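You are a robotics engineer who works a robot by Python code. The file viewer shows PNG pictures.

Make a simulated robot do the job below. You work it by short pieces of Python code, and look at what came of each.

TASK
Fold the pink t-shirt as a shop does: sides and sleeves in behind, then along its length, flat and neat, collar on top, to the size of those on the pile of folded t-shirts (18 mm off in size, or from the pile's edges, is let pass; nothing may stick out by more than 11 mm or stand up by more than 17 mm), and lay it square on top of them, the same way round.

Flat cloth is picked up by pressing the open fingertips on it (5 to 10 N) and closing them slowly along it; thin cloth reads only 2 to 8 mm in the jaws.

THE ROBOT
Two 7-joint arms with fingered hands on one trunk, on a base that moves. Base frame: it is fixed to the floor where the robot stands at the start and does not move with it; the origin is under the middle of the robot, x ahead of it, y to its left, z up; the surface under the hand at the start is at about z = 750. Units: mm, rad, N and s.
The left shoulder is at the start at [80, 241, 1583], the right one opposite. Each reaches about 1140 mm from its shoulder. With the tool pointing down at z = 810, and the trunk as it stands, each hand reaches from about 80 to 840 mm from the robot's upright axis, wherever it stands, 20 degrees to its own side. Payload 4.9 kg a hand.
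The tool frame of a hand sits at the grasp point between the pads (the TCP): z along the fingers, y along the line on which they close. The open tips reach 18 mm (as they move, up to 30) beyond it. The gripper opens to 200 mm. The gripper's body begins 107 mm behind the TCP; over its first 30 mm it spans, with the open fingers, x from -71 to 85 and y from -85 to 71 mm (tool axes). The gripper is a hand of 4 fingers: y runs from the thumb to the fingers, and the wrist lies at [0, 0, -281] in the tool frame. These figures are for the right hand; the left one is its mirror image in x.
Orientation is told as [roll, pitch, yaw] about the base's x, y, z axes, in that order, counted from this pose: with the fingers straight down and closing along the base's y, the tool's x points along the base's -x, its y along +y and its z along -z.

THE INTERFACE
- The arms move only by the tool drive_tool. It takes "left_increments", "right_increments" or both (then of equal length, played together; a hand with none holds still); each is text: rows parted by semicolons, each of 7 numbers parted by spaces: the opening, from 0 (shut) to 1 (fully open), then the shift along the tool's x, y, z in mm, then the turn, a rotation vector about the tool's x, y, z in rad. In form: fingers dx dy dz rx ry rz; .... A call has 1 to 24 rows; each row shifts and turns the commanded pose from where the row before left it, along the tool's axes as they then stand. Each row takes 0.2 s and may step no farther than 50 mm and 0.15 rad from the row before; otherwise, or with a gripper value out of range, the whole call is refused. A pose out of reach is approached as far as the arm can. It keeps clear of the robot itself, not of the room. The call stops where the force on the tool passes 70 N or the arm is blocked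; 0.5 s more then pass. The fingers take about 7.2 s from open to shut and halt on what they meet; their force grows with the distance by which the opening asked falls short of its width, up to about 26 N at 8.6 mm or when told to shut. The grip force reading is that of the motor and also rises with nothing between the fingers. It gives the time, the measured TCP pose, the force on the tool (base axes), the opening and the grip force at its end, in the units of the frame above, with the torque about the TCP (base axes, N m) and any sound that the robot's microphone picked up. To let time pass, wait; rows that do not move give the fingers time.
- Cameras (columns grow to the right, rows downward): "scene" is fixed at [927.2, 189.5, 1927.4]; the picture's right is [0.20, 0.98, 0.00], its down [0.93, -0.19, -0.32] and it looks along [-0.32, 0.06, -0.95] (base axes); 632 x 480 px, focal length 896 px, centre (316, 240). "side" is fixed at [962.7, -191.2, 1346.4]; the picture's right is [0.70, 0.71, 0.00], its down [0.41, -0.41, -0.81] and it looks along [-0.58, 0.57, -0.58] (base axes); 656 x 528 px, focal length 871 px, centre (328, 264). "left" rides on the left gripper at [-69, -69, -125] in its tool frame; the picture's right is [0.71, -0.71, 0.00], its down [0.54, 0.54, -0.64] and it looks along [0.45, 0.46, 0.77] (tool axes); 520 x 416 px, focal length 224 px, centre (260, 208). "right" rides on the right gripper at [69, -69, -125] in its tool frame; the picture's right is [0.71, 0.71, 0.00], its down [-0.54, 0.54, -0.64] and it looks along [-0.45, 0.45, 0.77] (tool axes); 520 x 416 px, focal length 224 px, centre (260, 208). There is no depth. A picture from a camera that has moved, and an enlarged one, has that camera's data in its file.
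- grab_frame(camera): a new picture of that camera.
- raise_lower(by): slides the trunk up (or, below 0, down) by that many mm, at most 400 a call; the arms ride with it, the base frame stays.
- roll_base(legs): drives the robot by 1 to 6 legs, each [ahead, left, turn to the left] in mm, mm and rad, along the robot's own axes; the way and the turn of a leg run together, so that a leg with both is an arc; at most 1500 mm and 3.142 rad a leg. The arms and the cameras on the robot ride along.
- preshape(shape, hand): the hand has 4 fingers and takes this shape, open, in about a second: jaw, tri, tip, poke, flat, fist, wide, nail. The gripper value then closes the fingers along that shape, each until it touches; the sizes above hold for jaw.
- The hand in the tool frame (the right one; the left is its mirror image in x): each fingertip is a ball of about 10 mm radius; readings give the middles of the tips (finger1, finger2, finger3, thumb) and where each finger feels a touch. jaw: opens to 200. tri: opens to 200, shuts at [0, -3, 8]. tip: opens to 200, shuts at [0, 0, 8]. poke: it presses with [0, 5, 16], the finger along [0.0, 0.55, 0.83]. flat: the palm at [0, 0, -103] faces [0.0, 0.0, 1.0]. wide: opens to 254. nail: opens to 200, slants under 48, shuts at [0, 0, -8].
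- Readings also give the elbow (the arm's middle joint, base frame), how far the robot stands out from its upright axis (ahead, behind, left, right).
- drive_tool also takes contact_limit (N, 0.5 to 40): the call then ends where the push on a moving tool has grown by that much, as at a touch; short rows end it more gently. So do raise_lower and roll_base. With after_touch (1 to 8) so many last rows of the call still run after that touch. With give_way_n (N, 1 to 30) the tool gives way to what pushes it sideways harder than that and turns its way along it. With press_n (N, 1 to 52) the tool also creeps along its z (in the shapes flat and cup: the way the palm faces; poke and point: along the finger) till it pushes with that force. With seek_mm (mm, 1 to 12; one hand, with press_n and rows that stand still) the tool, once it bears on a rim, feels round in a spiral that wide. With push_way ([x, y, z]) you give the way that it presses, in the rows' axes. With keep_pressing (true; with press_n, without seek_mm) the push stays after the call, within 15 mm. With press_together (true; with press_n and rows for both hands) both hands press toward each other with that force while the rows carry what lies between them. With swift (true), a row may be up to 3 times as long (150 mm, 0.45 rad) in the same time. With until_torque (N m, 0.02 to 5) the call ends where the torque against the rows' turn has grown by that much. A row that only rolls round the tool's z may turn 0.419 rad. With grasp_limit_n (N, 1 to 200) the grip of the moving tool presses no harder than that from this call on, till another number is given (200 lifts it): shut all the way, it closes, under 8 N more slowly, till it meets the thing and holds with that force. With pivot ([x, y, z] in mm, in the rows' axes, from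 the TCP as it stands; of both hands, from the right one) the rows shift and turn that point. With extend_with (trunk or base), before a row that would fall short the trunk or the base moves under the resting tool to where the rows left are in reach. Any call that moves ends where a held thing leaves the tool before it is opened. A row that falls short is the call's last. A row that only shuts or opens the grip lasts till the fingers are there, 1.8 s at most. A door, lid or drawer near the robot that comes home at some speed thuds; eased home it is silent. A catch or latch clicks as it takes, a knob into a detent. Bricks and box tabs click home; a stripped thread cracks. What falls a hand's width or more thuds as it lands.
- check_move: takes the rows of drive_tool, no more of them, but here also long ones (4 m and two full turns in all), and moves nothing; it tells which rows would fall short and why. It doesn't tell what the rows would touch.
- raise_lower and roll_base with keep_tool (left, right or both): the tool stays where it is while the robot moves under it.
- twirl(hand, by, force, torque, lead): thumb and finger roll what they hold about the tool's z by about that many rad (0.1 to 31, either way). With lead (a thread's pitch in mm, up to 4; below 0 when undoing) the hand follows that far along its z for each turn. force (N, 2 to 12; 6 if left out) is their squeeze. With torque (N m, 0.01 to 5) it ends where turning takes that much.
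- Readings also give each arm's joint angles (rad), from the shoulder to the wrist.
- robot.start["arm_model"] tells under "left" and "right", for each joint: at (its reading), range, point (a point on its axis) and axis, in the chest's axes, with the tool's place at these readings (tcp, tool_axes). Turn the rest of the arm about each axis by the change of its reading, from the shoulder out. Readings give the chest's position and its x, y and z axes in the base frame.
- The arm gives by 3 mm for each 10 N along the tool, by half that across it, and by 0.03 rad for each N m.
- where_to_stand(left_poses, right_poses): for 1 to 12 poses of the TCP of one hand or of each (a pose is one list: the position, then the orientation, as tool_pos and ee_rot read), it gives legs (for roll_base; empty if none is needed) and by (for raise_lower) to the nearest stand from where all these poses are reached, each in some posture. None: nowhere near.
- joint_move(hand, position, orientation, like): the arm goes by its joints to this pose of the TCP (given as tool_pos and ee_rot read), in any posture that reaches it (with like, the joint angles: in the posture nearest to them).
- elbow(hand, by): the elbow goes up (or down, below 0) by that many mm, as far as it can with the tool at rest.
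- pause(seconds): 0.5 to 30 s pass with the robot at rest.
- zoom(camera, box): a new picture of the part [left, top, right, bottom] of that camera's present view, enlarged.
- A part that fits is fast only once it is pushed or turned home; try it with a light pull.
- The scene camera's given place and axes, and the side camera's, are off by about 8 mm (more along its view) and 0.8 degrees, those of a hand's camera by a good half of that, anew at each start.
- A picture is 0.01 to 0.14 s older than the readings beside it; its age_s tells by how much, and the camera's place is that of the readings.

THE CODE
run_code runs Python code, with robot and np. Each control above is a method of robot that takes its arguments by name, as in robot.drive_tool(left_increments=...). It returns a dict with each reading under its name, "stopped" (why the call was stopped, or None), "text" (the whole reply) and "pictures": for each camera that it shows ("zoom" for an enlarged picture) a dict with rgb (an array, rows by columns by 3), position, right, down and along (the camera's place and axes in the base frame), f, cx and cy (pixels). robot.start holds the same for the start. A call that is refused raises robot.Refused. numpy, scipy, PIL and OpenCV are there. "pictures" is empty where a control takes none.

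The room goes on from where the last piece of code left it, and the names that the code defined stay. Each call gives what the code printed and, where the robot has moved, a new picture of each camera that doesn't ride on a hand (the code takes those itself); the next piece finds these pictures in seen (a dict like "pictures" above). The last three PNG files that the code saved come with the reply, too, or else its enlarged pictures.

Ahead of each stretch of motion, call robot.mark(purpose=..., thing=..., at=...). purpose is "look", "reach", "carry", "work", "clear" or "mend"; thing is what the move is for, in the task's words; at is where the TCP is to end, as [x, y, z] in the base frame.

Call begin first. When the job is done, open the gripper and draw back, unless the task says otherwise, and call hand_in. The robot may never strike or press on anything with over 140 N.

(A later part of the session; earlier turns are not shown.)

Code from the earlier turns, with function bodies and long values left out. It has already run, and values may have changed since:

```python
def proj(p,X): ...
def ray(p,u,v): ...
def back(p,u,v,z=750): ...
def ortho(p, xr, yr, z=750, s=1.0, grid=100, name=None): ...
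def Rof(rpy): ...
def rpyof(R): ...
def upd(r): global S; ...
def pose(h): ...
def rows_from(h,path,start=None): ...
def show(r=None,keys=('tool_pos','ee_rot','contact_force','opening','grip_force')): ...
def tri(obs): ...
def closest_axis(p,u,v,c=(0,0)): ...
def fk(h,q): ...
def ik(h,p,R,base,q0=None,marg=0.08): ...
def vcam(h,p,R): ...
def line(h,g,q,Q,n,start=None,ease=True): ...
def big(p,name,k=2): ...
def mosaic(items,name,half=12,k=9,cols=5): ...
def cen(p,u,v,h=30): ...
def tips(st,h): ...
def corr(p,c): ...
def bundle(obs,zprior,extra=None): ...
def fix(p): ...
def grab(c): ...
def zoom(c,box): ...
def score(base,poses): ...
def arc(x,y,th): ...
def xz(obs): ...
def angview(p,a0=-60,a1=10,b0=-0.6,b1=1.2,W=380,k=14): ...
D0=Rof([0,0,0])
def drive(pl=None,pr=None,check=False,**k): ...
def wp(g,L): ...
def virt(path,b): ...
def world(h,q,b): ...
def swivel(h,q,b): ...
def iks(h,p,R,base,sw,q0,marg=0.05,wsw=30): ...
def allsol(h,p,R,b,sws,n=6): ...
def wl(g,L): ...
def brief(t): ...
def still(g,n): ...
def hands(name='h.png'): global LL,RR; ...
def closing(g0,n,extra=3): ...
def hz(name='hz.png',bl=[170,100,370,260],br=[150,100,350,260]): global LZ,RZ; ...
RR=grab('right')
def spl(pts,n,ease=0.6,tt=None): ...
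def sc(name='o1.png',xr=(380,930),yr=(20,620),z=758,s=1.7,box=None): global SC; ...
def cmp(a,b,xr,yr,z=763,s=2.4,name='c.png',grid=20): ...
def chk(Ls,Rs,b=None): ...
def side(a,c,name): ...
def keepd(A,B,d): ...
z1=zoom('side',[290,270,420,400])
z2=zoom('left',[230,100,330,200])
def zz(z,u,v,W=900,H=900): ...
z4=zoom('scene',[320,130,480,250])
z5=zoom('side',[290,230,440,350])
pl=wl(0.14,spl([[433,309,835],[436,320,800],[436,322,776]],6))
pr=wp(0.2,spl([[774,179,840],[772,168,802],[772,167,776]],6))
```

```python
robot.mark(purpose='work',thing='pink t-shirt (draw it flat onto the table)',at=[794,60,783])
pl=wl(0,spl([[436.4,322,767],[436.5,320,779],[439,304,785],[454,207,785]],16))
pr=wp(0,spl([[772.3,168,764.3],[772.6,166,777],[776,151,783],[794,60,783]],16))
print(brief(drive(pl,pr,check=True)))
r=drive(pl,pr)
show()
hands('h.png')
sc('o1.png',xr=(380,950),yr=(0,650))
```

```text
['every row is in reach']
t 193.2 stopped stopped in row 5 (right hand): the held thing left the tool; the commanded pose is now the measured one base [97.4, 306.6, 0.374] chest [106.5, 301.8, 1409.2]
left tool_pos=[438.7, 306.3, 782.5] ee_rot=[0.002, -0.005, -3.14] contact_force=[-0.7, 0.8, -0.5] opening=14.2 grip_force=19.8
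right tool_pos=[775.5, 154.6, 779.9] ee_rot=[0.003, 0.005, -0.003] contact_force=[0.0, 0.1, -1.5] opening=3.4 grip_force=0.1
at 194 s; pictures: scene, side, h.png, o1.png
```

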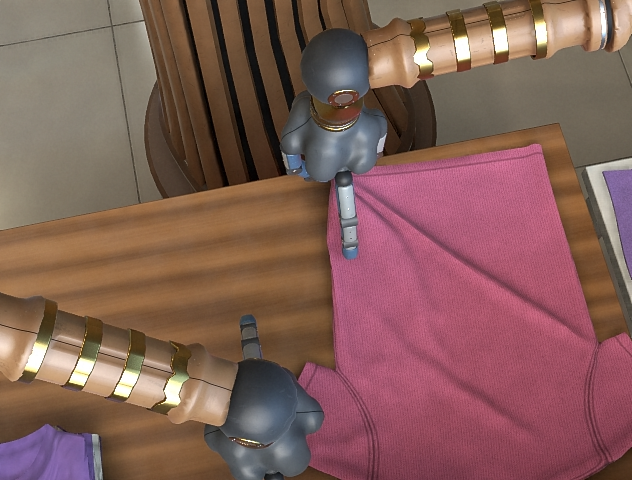

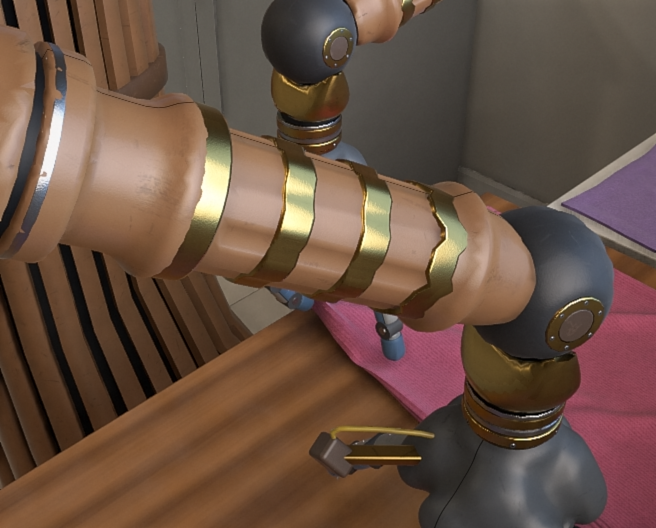

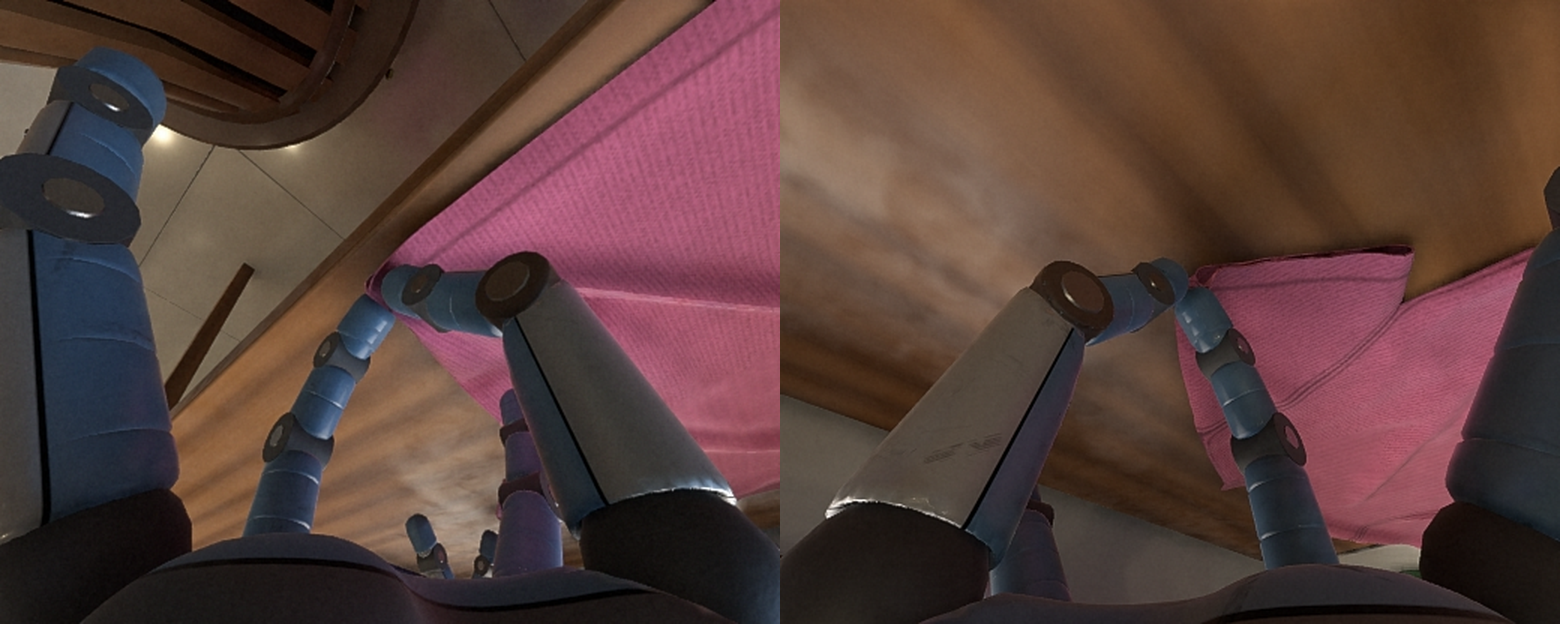

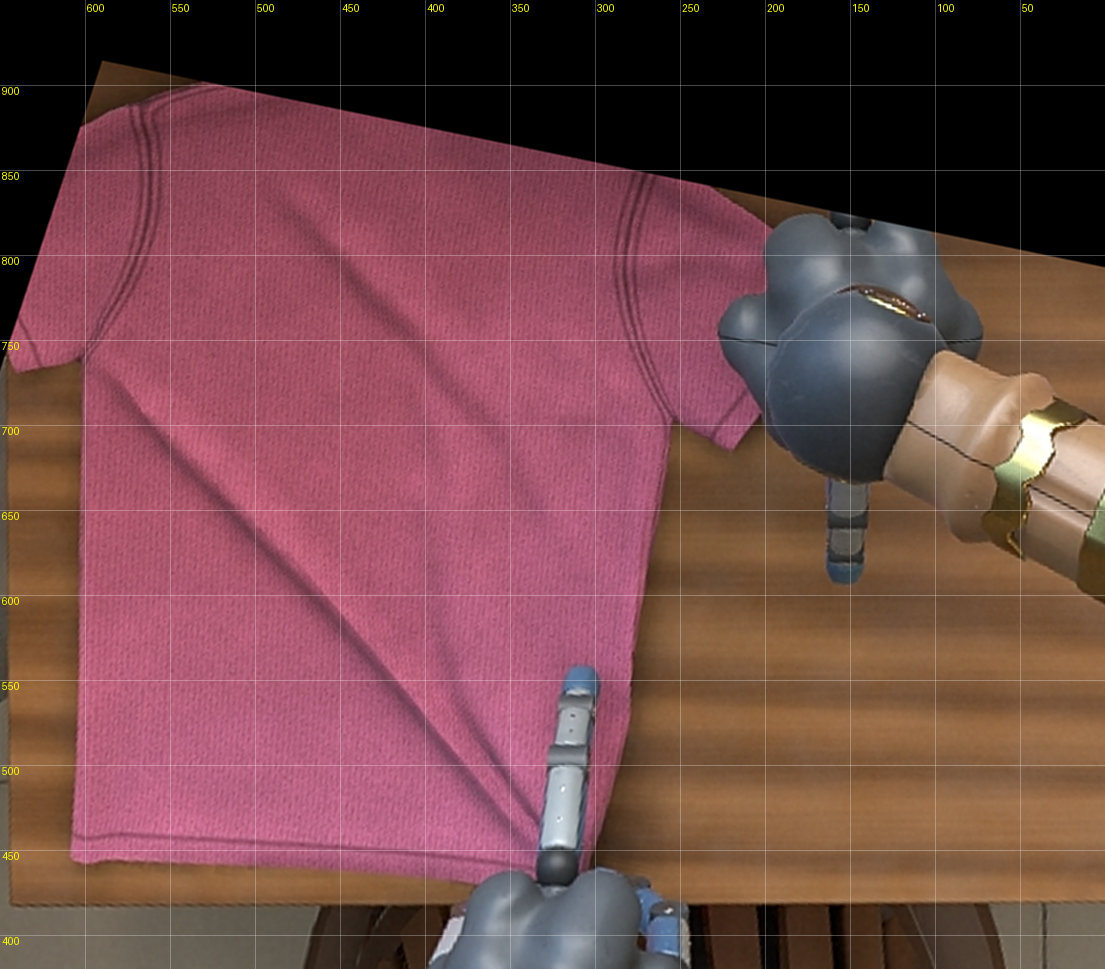

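```python
robot.mark(purpose='mend',thing='pink t-shirt (sleeve tip, pinch anew)',at=[775,172,792])
gs=[0.03,0.06,0.09,0.12,0.15,0.18,0.21,0.24,0.26,0.26]
P=spl([[775.5,154.6,780],[775.5,160,790],[775,172,794]],10)
r=drive(pr=[(g,np.array(p),D0) for g,p in zip(gs,P)])
show()
hands('h.png')
o=ortho(fix(RR),(660,860),(100,300),z=762,s=4.5,grid=25,name='o1.png')
```

```text
t 196.0 stopped None base [97.4, 306.7, 0.374] chest [106.5, 302.3, 1409.2]
left tool_pos=[438.7, 306.3, 782.3] ee_rot=[0.002, -0.005, -3.14] contact_force=[0.2, -0.1, -0.3] opening=14.2 grip_force=20.0
right tool_pos=[775.1, 172.0, 793.7] ee_rot=[0.002, -0.003, -0.004] contact_force=[-0.2, -0.8, -0.9] opening=52.1 grip_force=0.1
at 196 s; pictures: scene, side, h.png, o1.png
```

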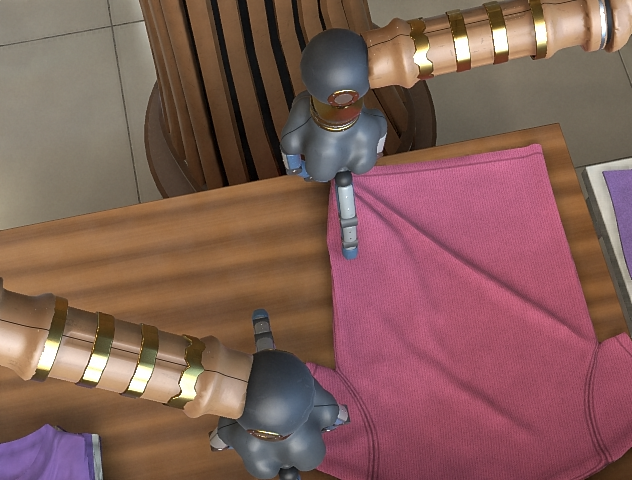

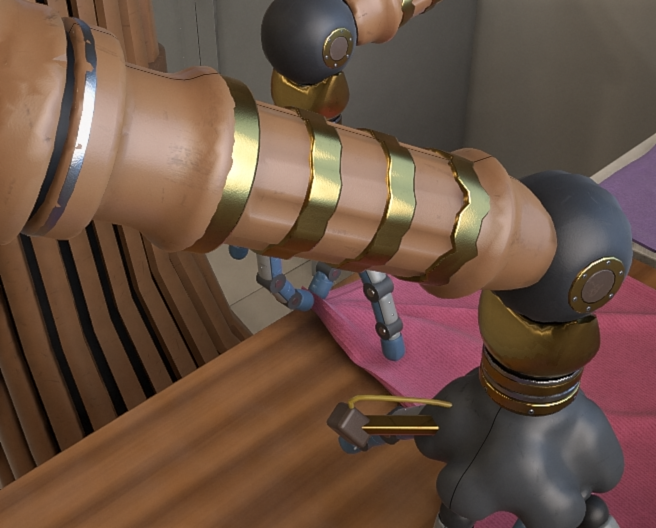

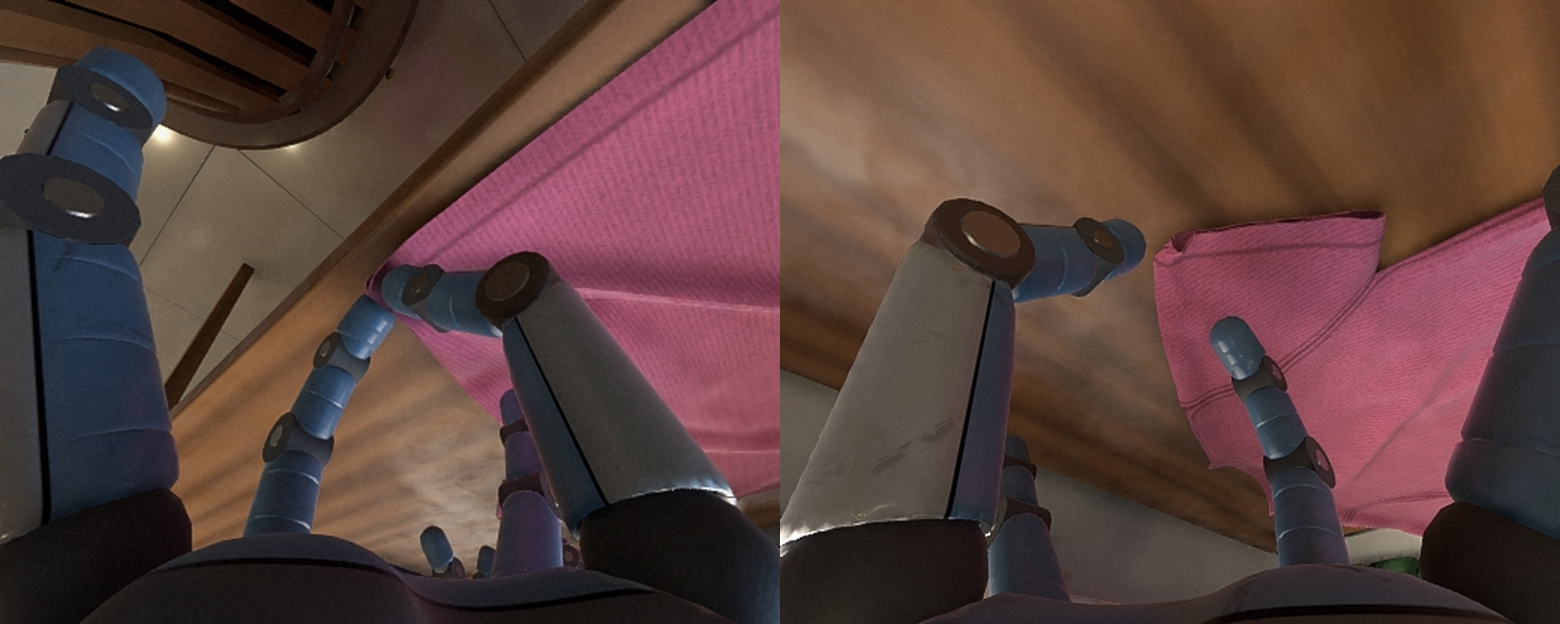

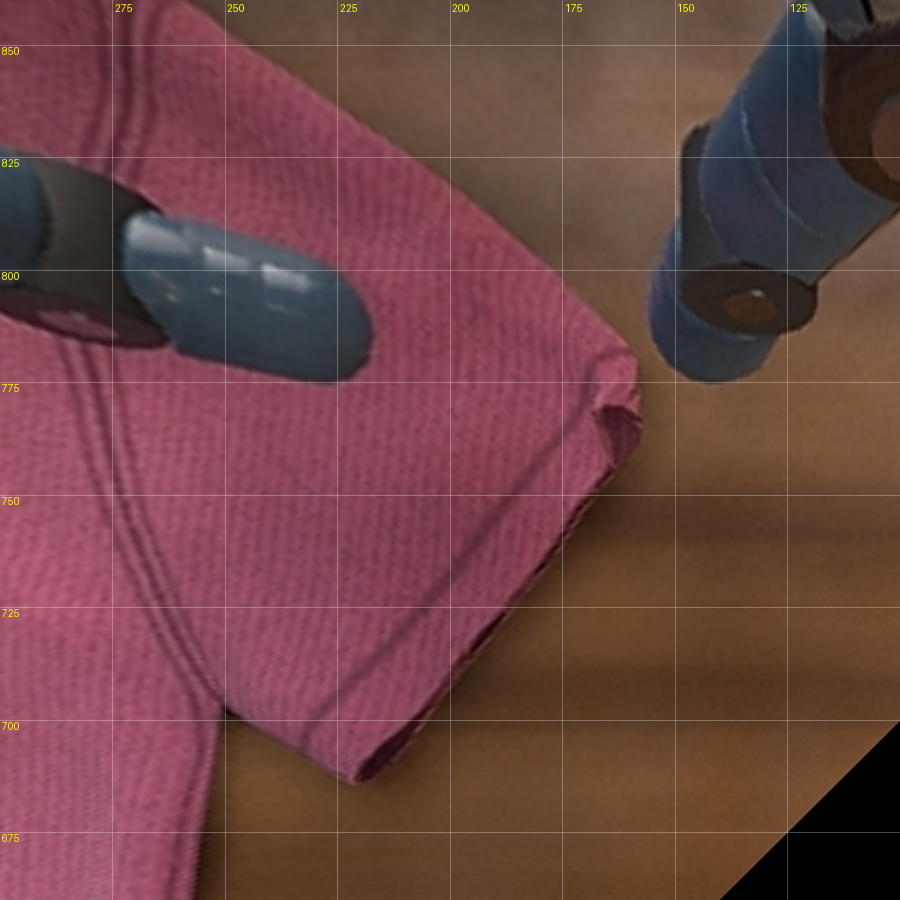

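```python
r=drive(pr=wp(0.26,spl([[775,172,794],[772,176,776]],3)))
r=upd(robot.drive_tool(right_increments=still(0.26,4)+'; '+closing(0.26,11),press_n=6,grasp_limit_n=20))
show()
hz('hz.png')
```

```text
t 203.1 stopped None base [97.4, 306.7, 0.374] chest [106.0, 302.4, 1409.2]
left tool_pos=[438.6, 306.3, 782.3] ee_rot=[0.002, -0.005, -3.14] contact_force=[-0.1, -0.3, -0.5] opening=14.2 grip_force=19.7
right tool_pos=[771.9, 175.9, 764.6] ee_rot=[-0.004, 0.0, 0.007] contact_force=[-0.6, 0.1, 4.9] opening=20.1 grip_force=20.1
at 203 s; pictures: scene, side, hz.png
```

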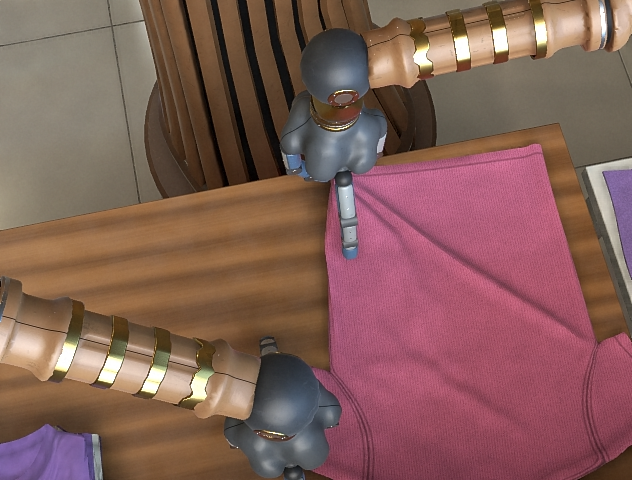

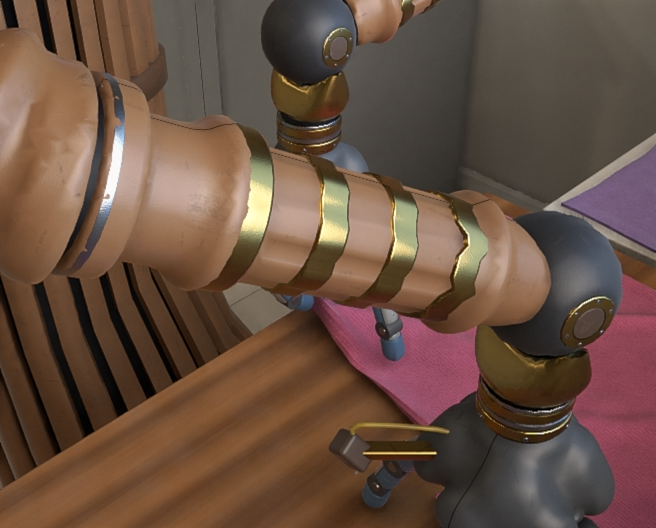

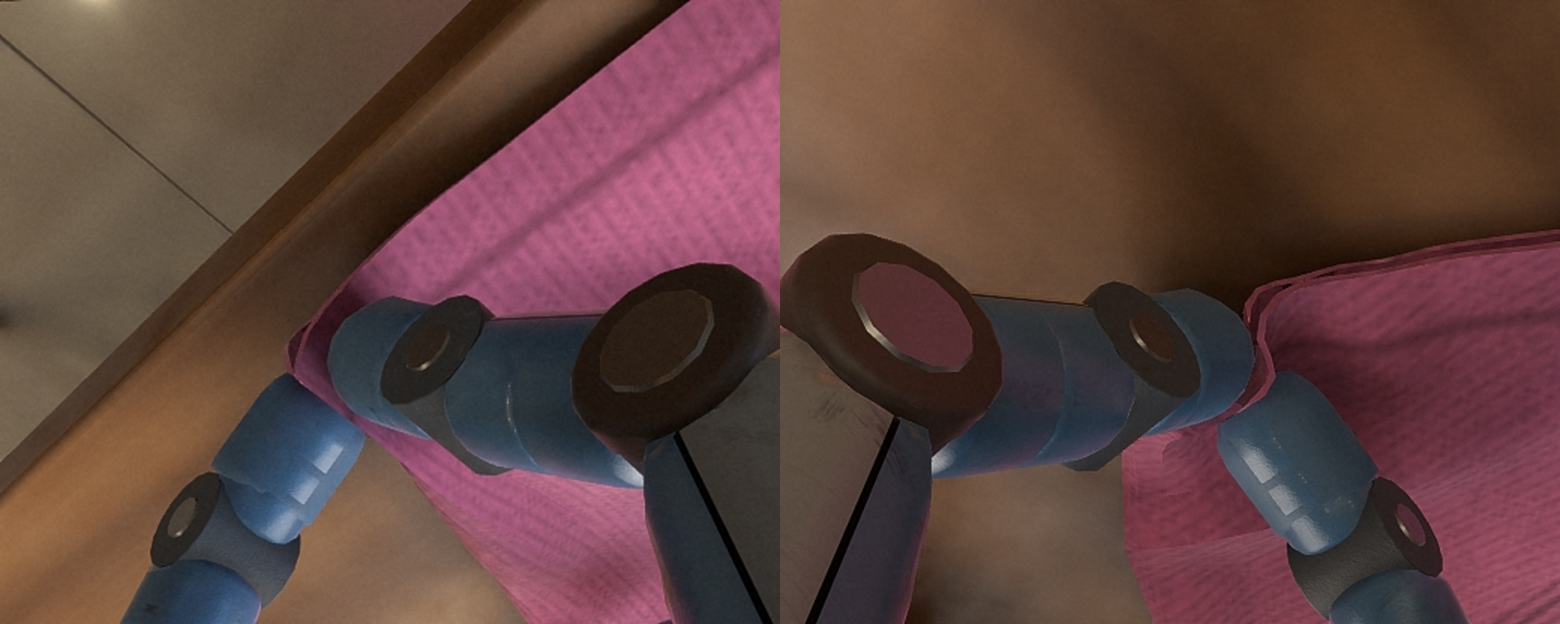

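```python
robot.mark(purpose='work',thing='pink t-shirt (draw it flat onto the table)',at=[792,66,783])
pl=wl(0,spl([[438.6,306.3,782.3],[438.7,306,782.5],[440,298,784],[454,210,784]],16,tt=[0,0.12,0.27,1]))
pr=wp(0,spl([[772,176,764.6],[772.5,173,777],[776,156,783],[792,66,783]],16,tt=[0,0.12,0.27,1]))
r=drive(pl,pr)
show()
hands('h.png')
sc('o1.png',xr=(380,950),yr=(0,650))
```

```text
t 207.2 stopped None base [97.4, 306.7, 0.374] chest [106.5, 301.3, 1408.4]
left tool_pos=[454.5, 210.2, 784.2] ee_rot=[0.002, 0.002, -3.14] contact_force=[-0.4, 0.2, -0.1] opening=14.2 grip_force=19.9
right tool_pos=[791.4, 66.1, 779.6] ee_rot=[-0.003, 0.002, -0.002] contact_force=[-0.6, 0.3, -1.1] opening=19.9 grip_force=19.9
at 207 s; pictures: scene, side, h.png, o1.png
```

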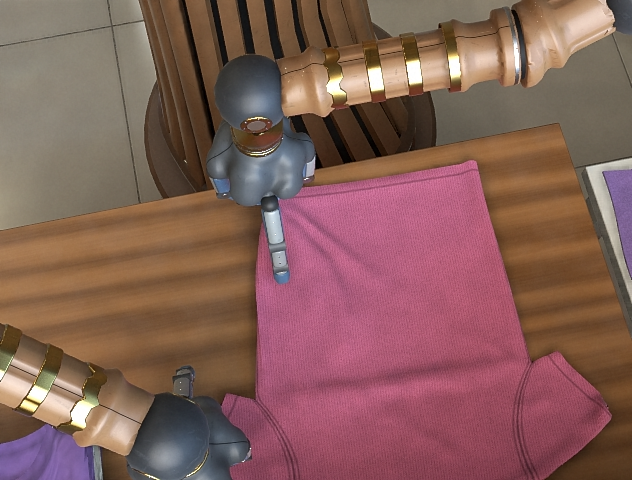

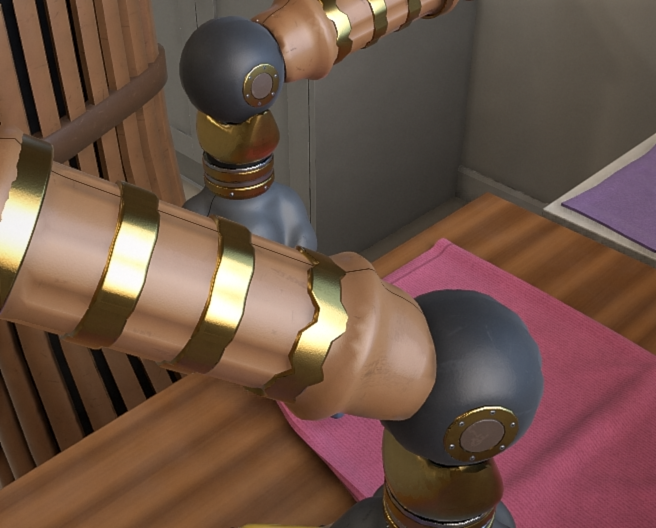

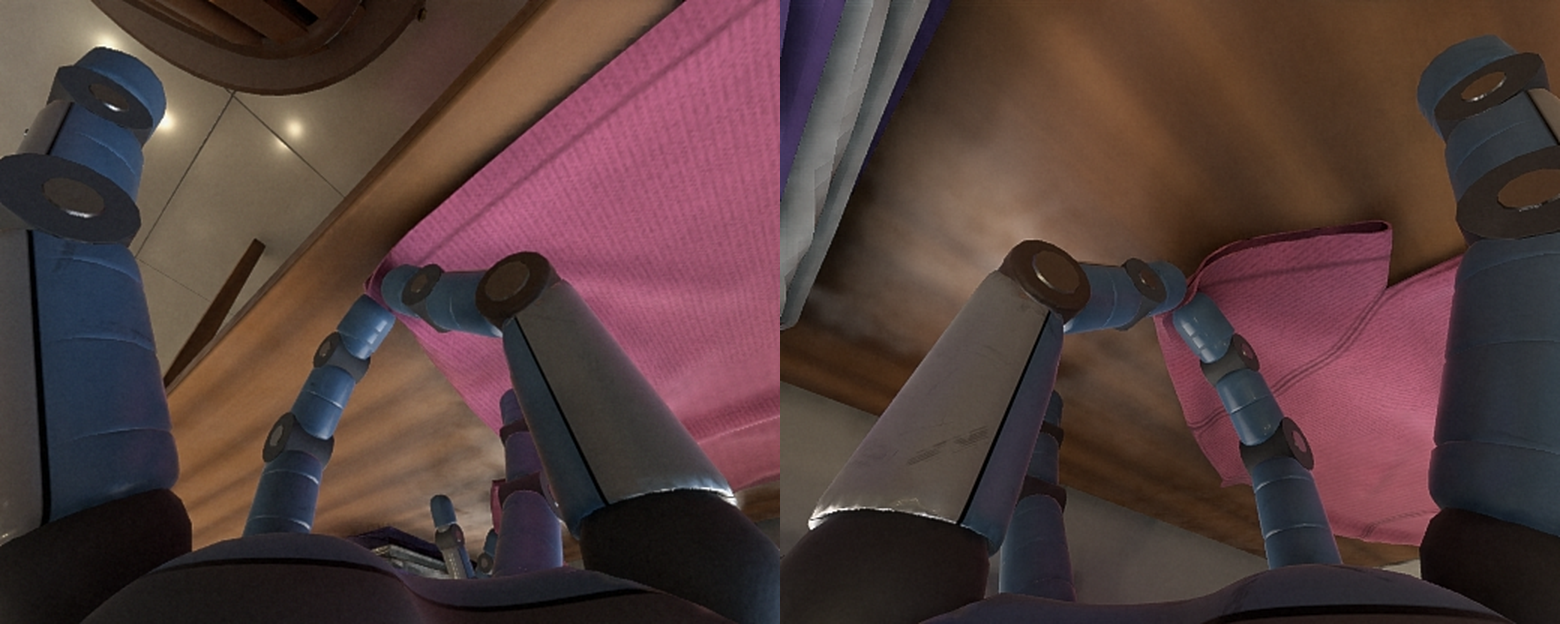

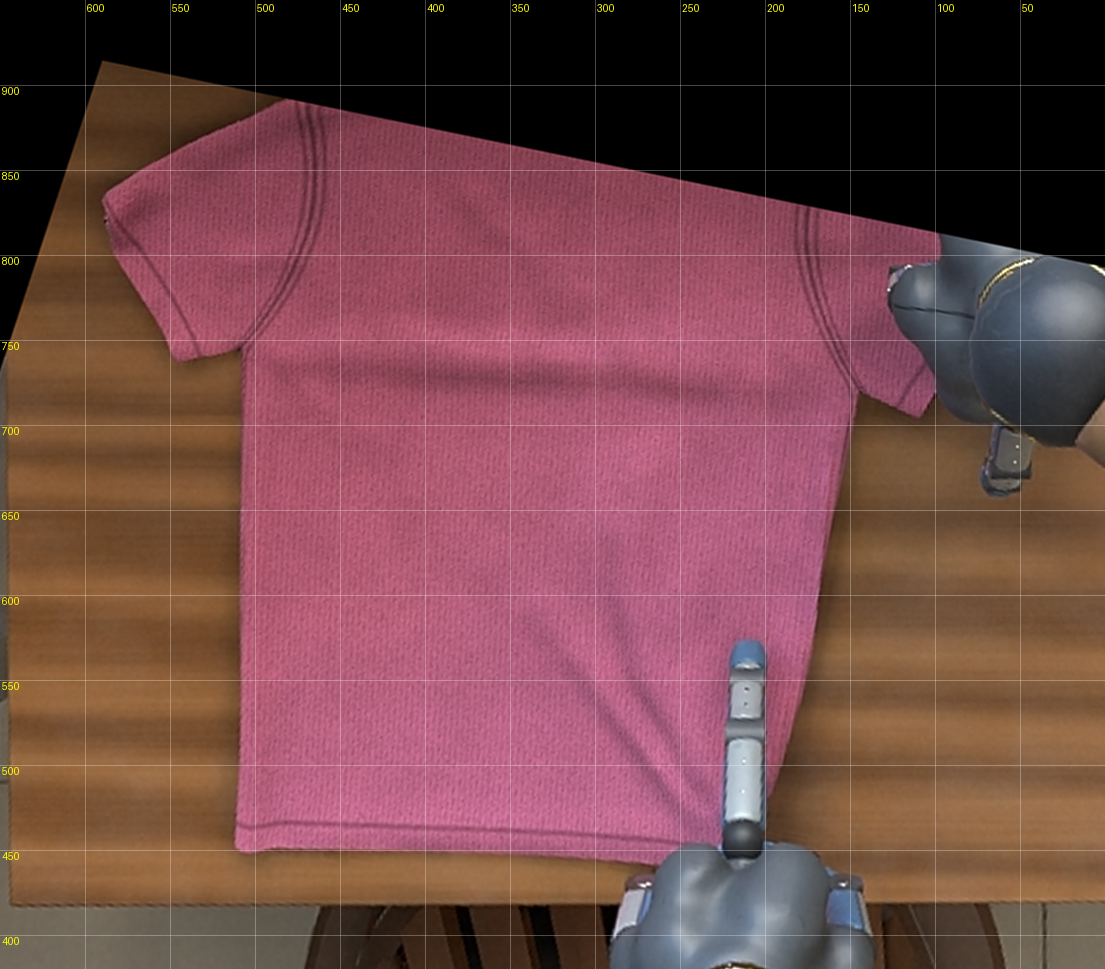

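```python
zr=zoom('right',[240,130,480,370])
o=ortho(fix(zr),(680,1000),(60,620),z=760,s=2.2,grid=50,name='o1.png')
```

```text
at 207 s; pictures: o1.png
```

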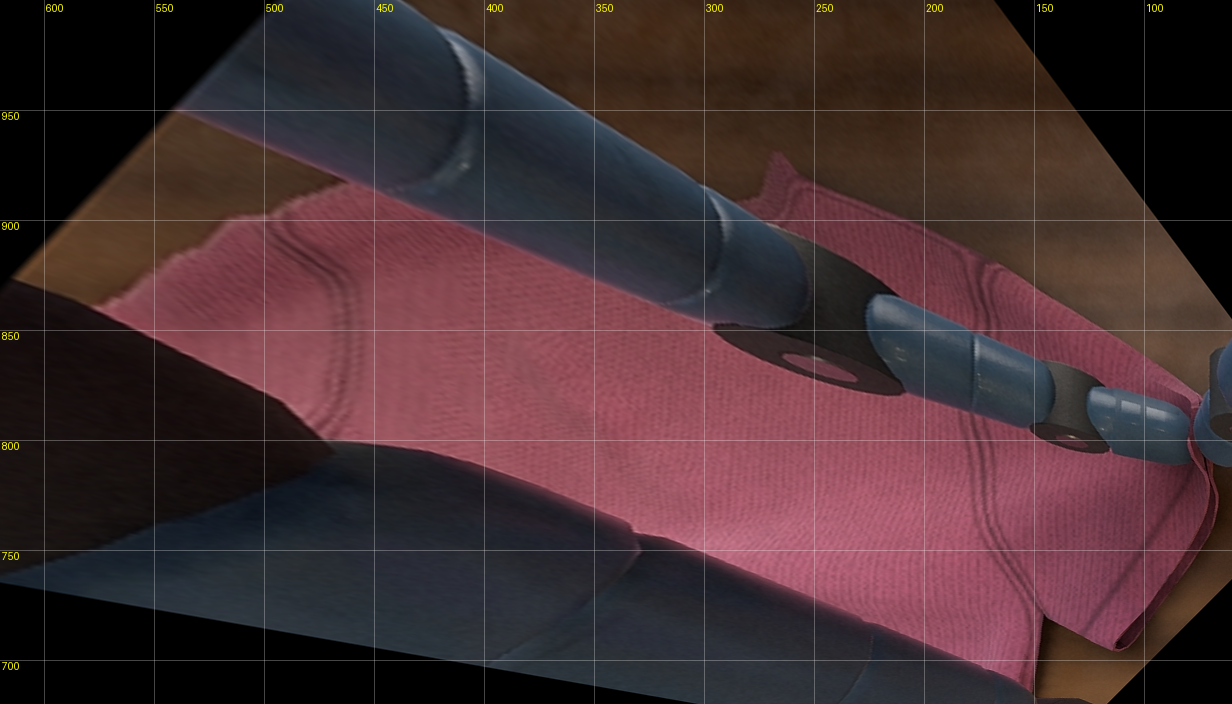

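```python
robot.mark(purpose='work',thing='pink t-shirt (fold the first side and sleeve in)',at=[799,370,786])
Rk=[[791.4,66,780],[792.5,115,825],[794,185,888],[795,228,906],[796.5,268,890],[798,325,836],[799,368,790]]
Lk=[[454.5,210,784],[454.6,225,797],[455,250,818],[455.4,266,826],[456,282,821],[456.5,303,805],[457,320,789]]
tt=np.r_[0,np.cumsum(np.linalg.norm(np.diff(np.array(Rk),axis=0),axis=1))];tt/=tt[-1]
RP=spl(Rk,24,tt=tt);LP=spl(Lk,24,tt=tt)
print(RP.round()[10:20])
print(brief(drive(wl(0,LP),wp(0,RP),check=True)))
r=drive(wl(0,LP[:15]),wp(0,RP[:15]))
show()
hands('h.png')
```

```text
[[794. 197. 895.]
 [795. 217. 904.]
 [795. 237. 905.]
 [796. 257. 896.]
 [797. 275. 886.]
 [797. 290. 873.]
 [797. 303. 859.]
 [798. 316. 846.]
 [798. 328. 833.]
 [798. 339. 822.]]
['every row is in reach']
t 210.7 stopped None base [97.4, 306.7, 0.374] chest [107.1, 303.3, 1410.0]
left tool_pos=[455.8, 284.2, 820.2] ee_rot=[-0.003, -0.004, -3.14] contact_force=[-0.9, -1.0, -0.1] opening=14.2 grip_force=20.2
right tool_pos=[796.9, 274.2, 886.4] ee_rot=[0.004, 0.002, -0.003] contact_force=[-1.3, -0.3, 0.0] opening=19.9 grip_force=19.8
at 211 s; pictures: scene, side, h.png
```

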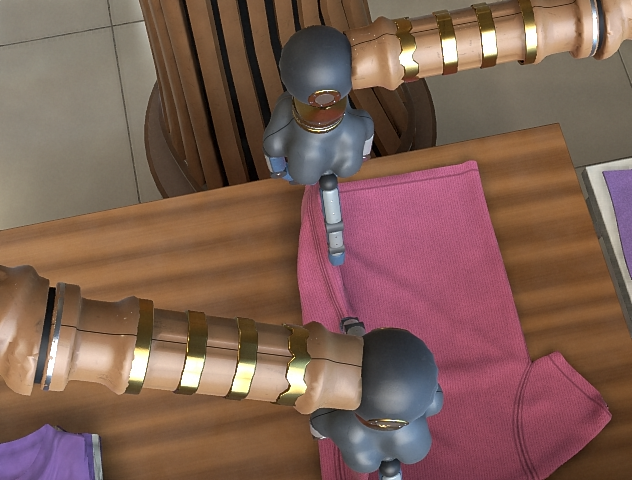

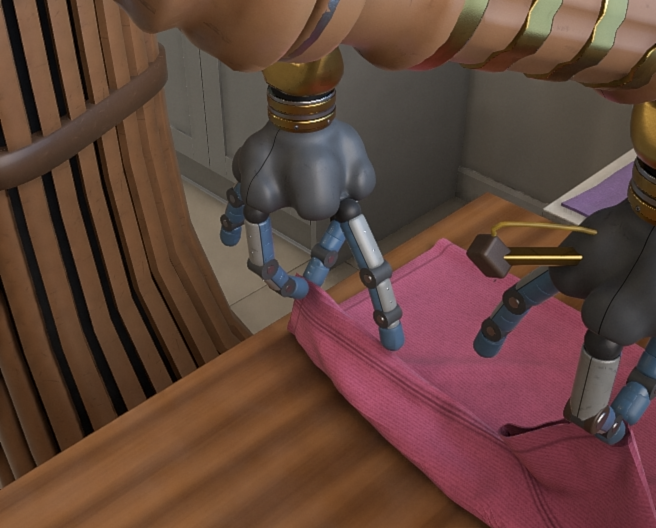

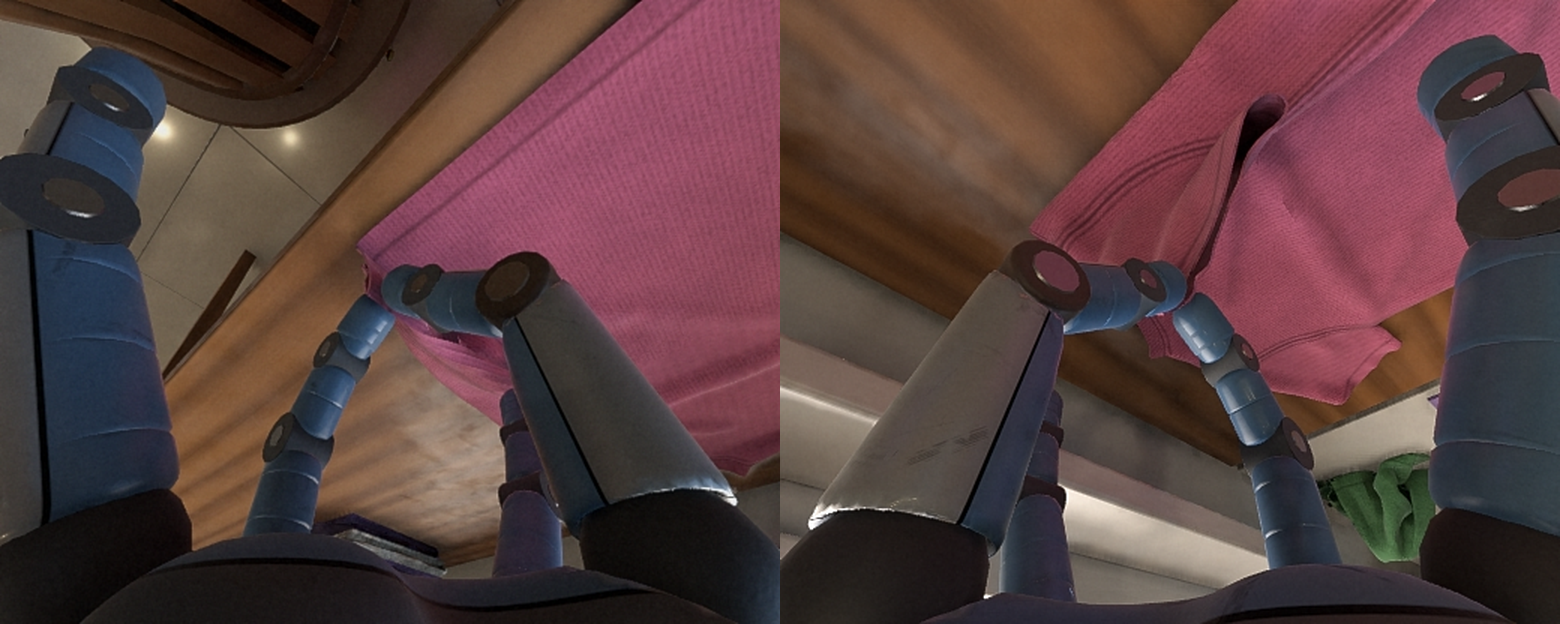

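```python
sc('o1.png',xr=(380,950),yr=(100,620))
o=ortho(fix(RR),(600,1000),(120,520),z=765,s=2.2,grid=50,name='o2.png')
z=zoom('side',[260,240,656,528]);big(z,'z.png',2)
```

```text
at 212 s; pictures: o1.png, o2.png, z.png
```

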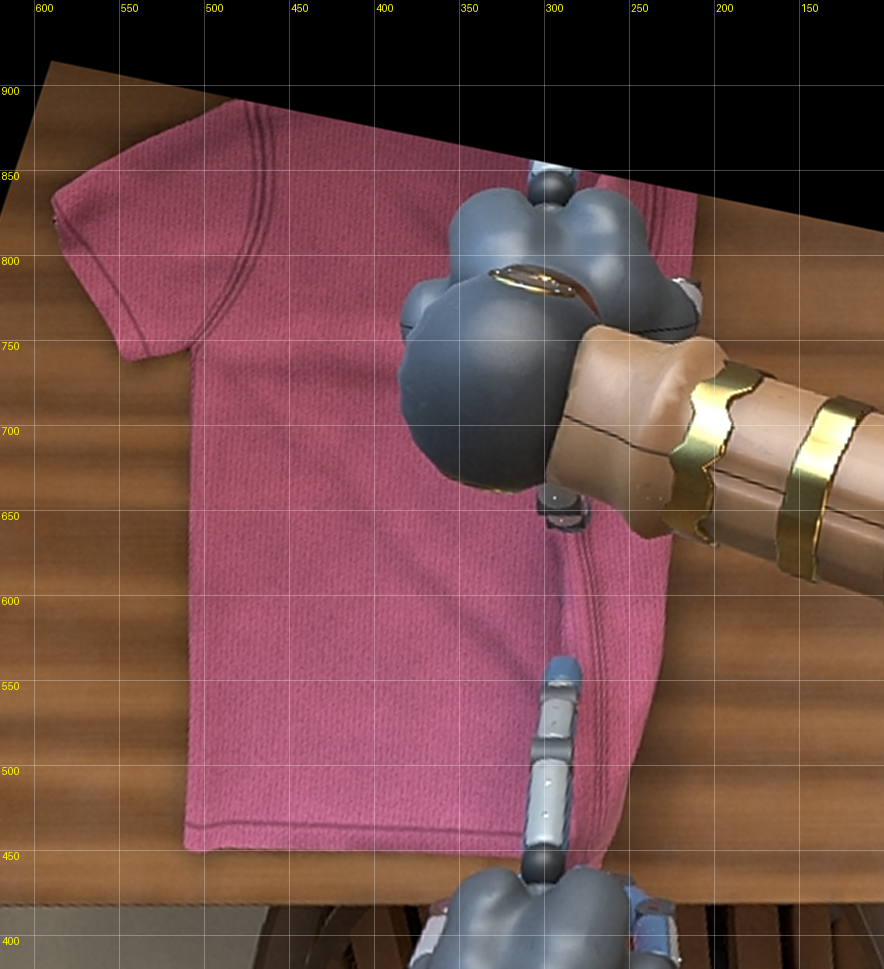

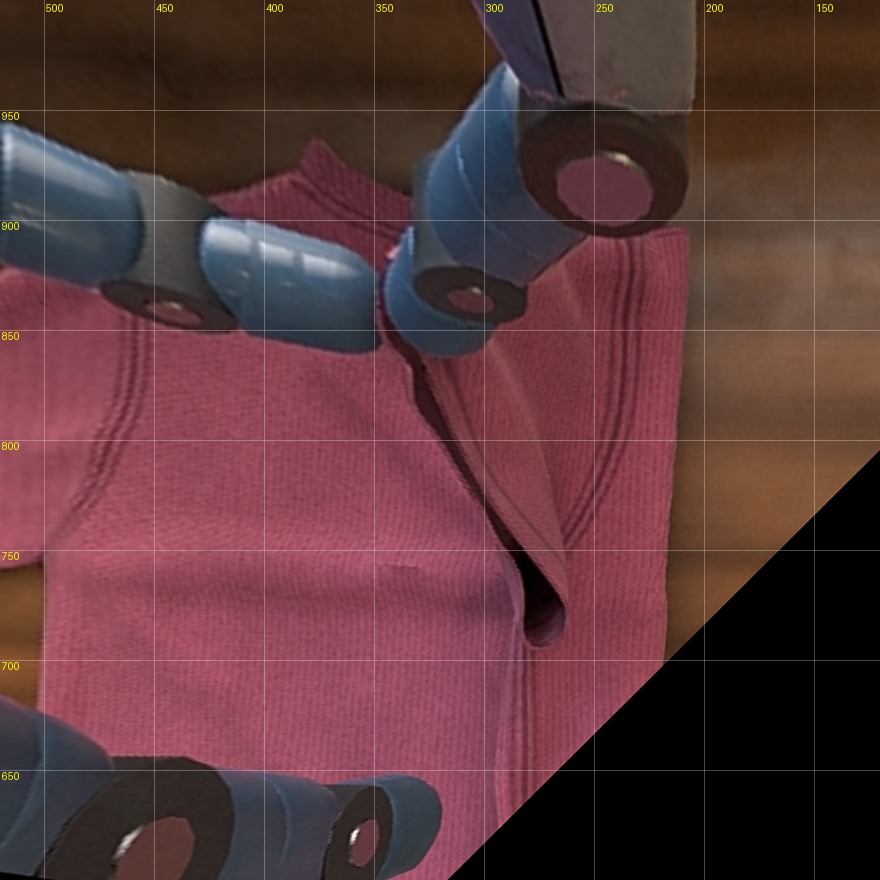

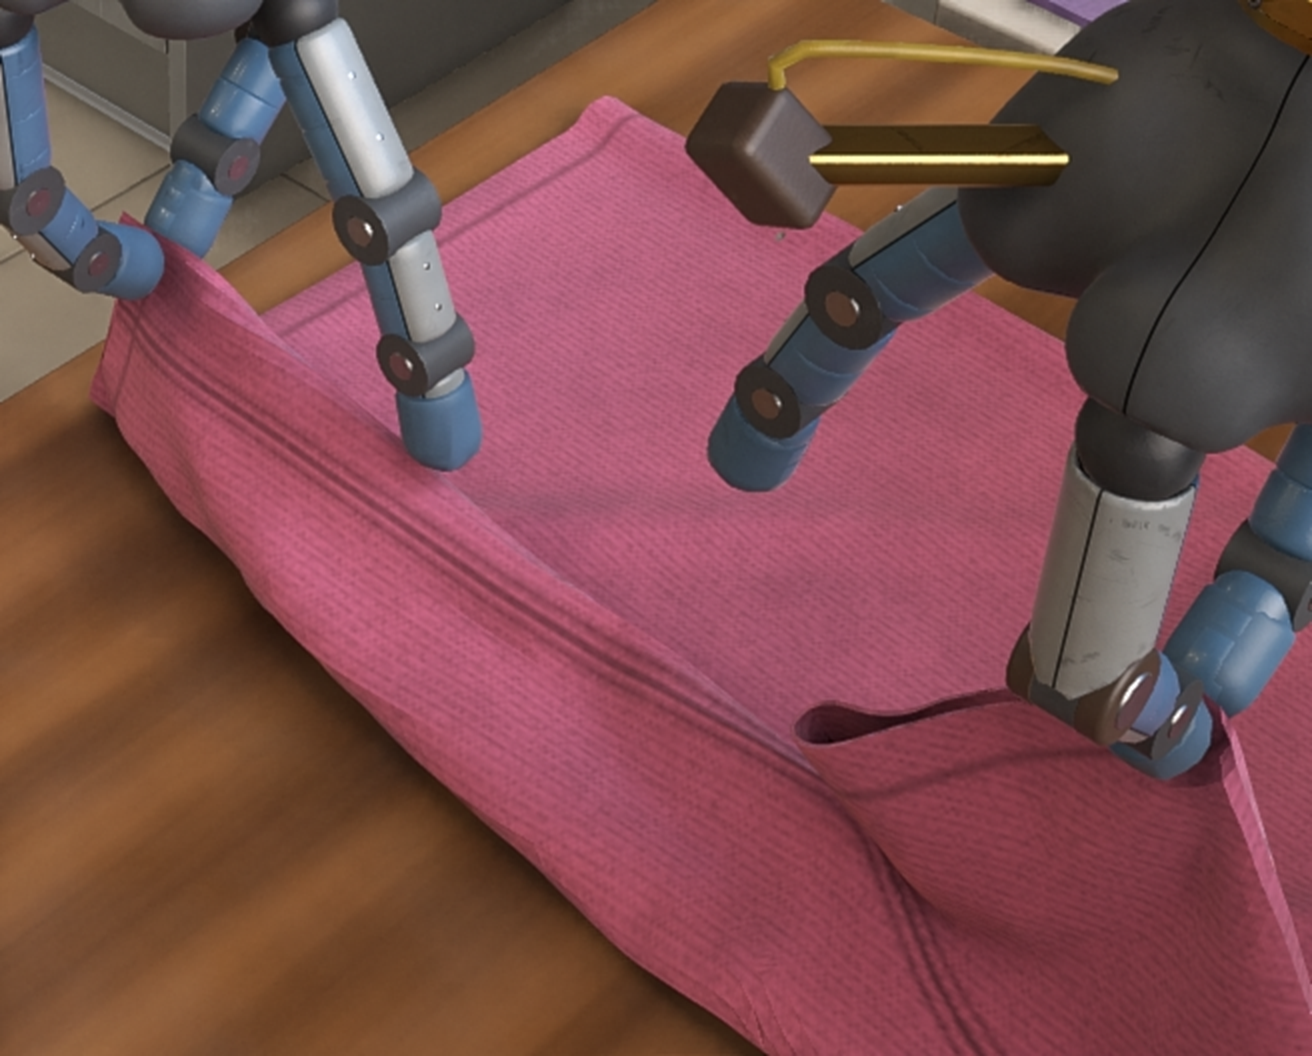

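```python
z=zoom('left',[210,135,320,235]);big(z,'z.png',2)
z=zoom('side',[275,265,395,400]);big(z,'z2.png',2)
```

```text
at 212 s; pictures: z.png, z2.png
```

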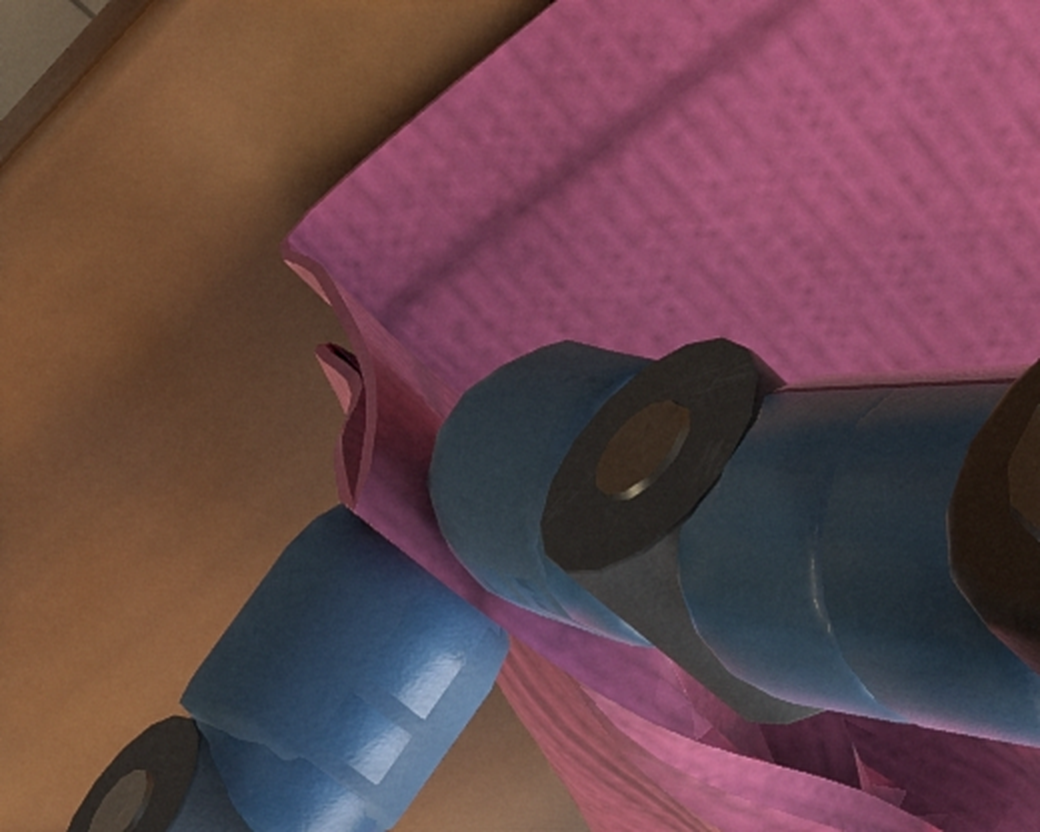

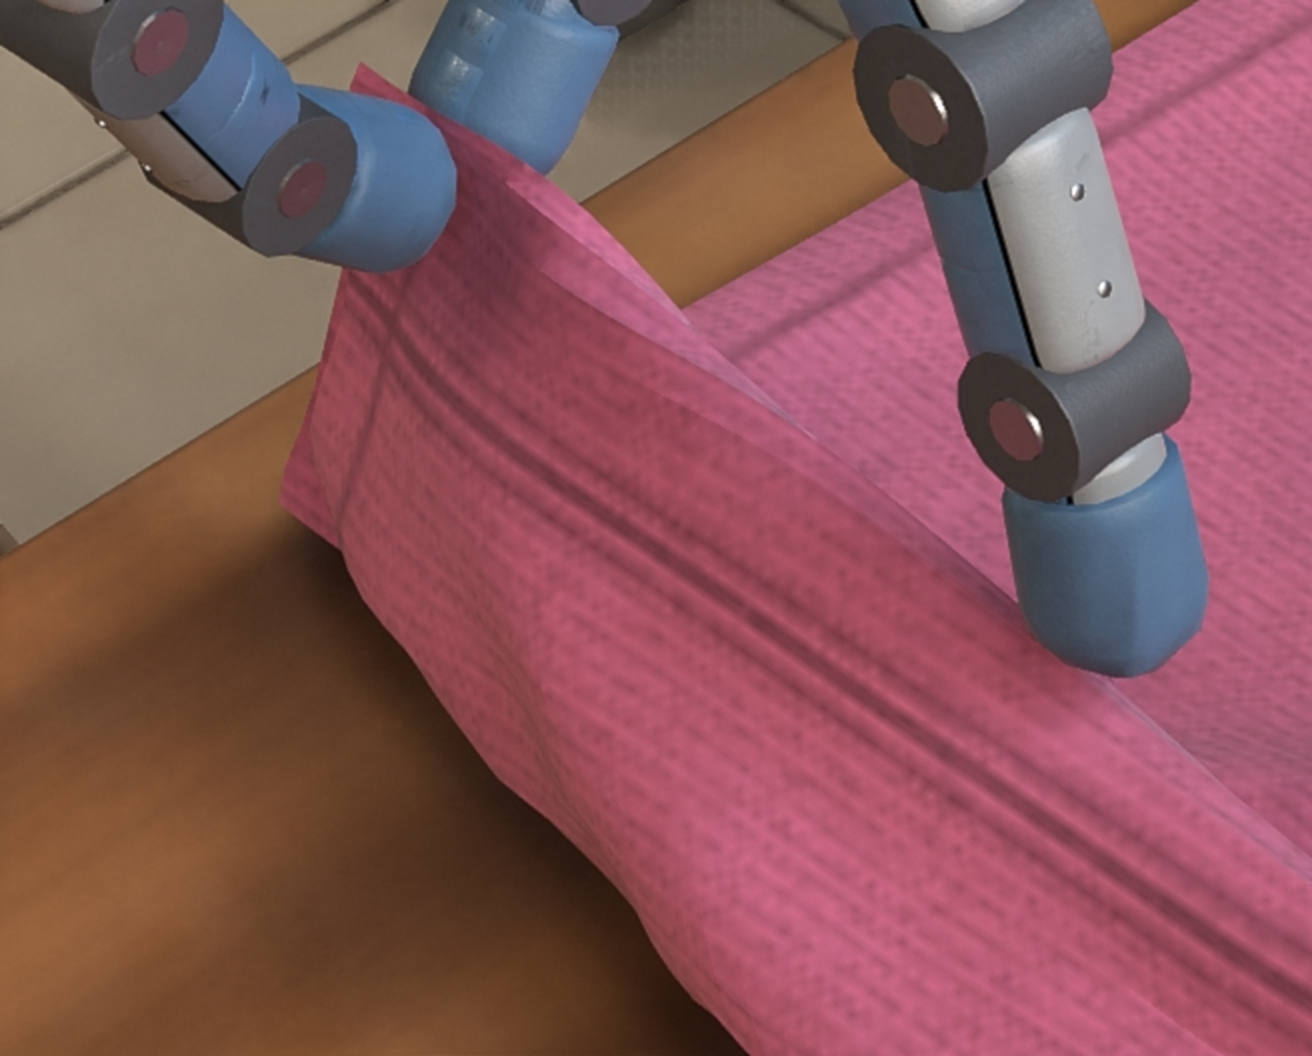

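```python
robot.mark(purpose='mend',thing='pink t-shirt (let the pleat at the hem drop out)',at=[456,316,868])
r=drive(wl(0,spl([[455.8,284,820],[456,316,868]],6)),wp(0,spl([[797,274,886],[797,284,879]],6)))
show()
hands('h.png')
z=zoom('side',[275,200,475,420]);big(z,'z2.png',2)
sc('o1.png',xr=(380,950),yr=(100,620))
```

```text
t 213.2 stopped None base [97.4, 306.7, 0.374] chest [106.9, 303.2, 1409.9]
left tool_pos=[456.3, 316.1, 867.2] ee_rot=[-0.002, 0.0, 3.138] contact_force=[0.3, -0.5, -0.4] opening=14.2 grip_force=19.6
right tool_pos=[796.6, 283.8, 879.8] ee_rot=[0.005, 0.002, -0.002] contact_force=[-0.5, -1.2, -2.0] opening=19.9 grip_force=20.1
at 214 s; pictures: scene, side, h.png, z2.png, o1.png
```

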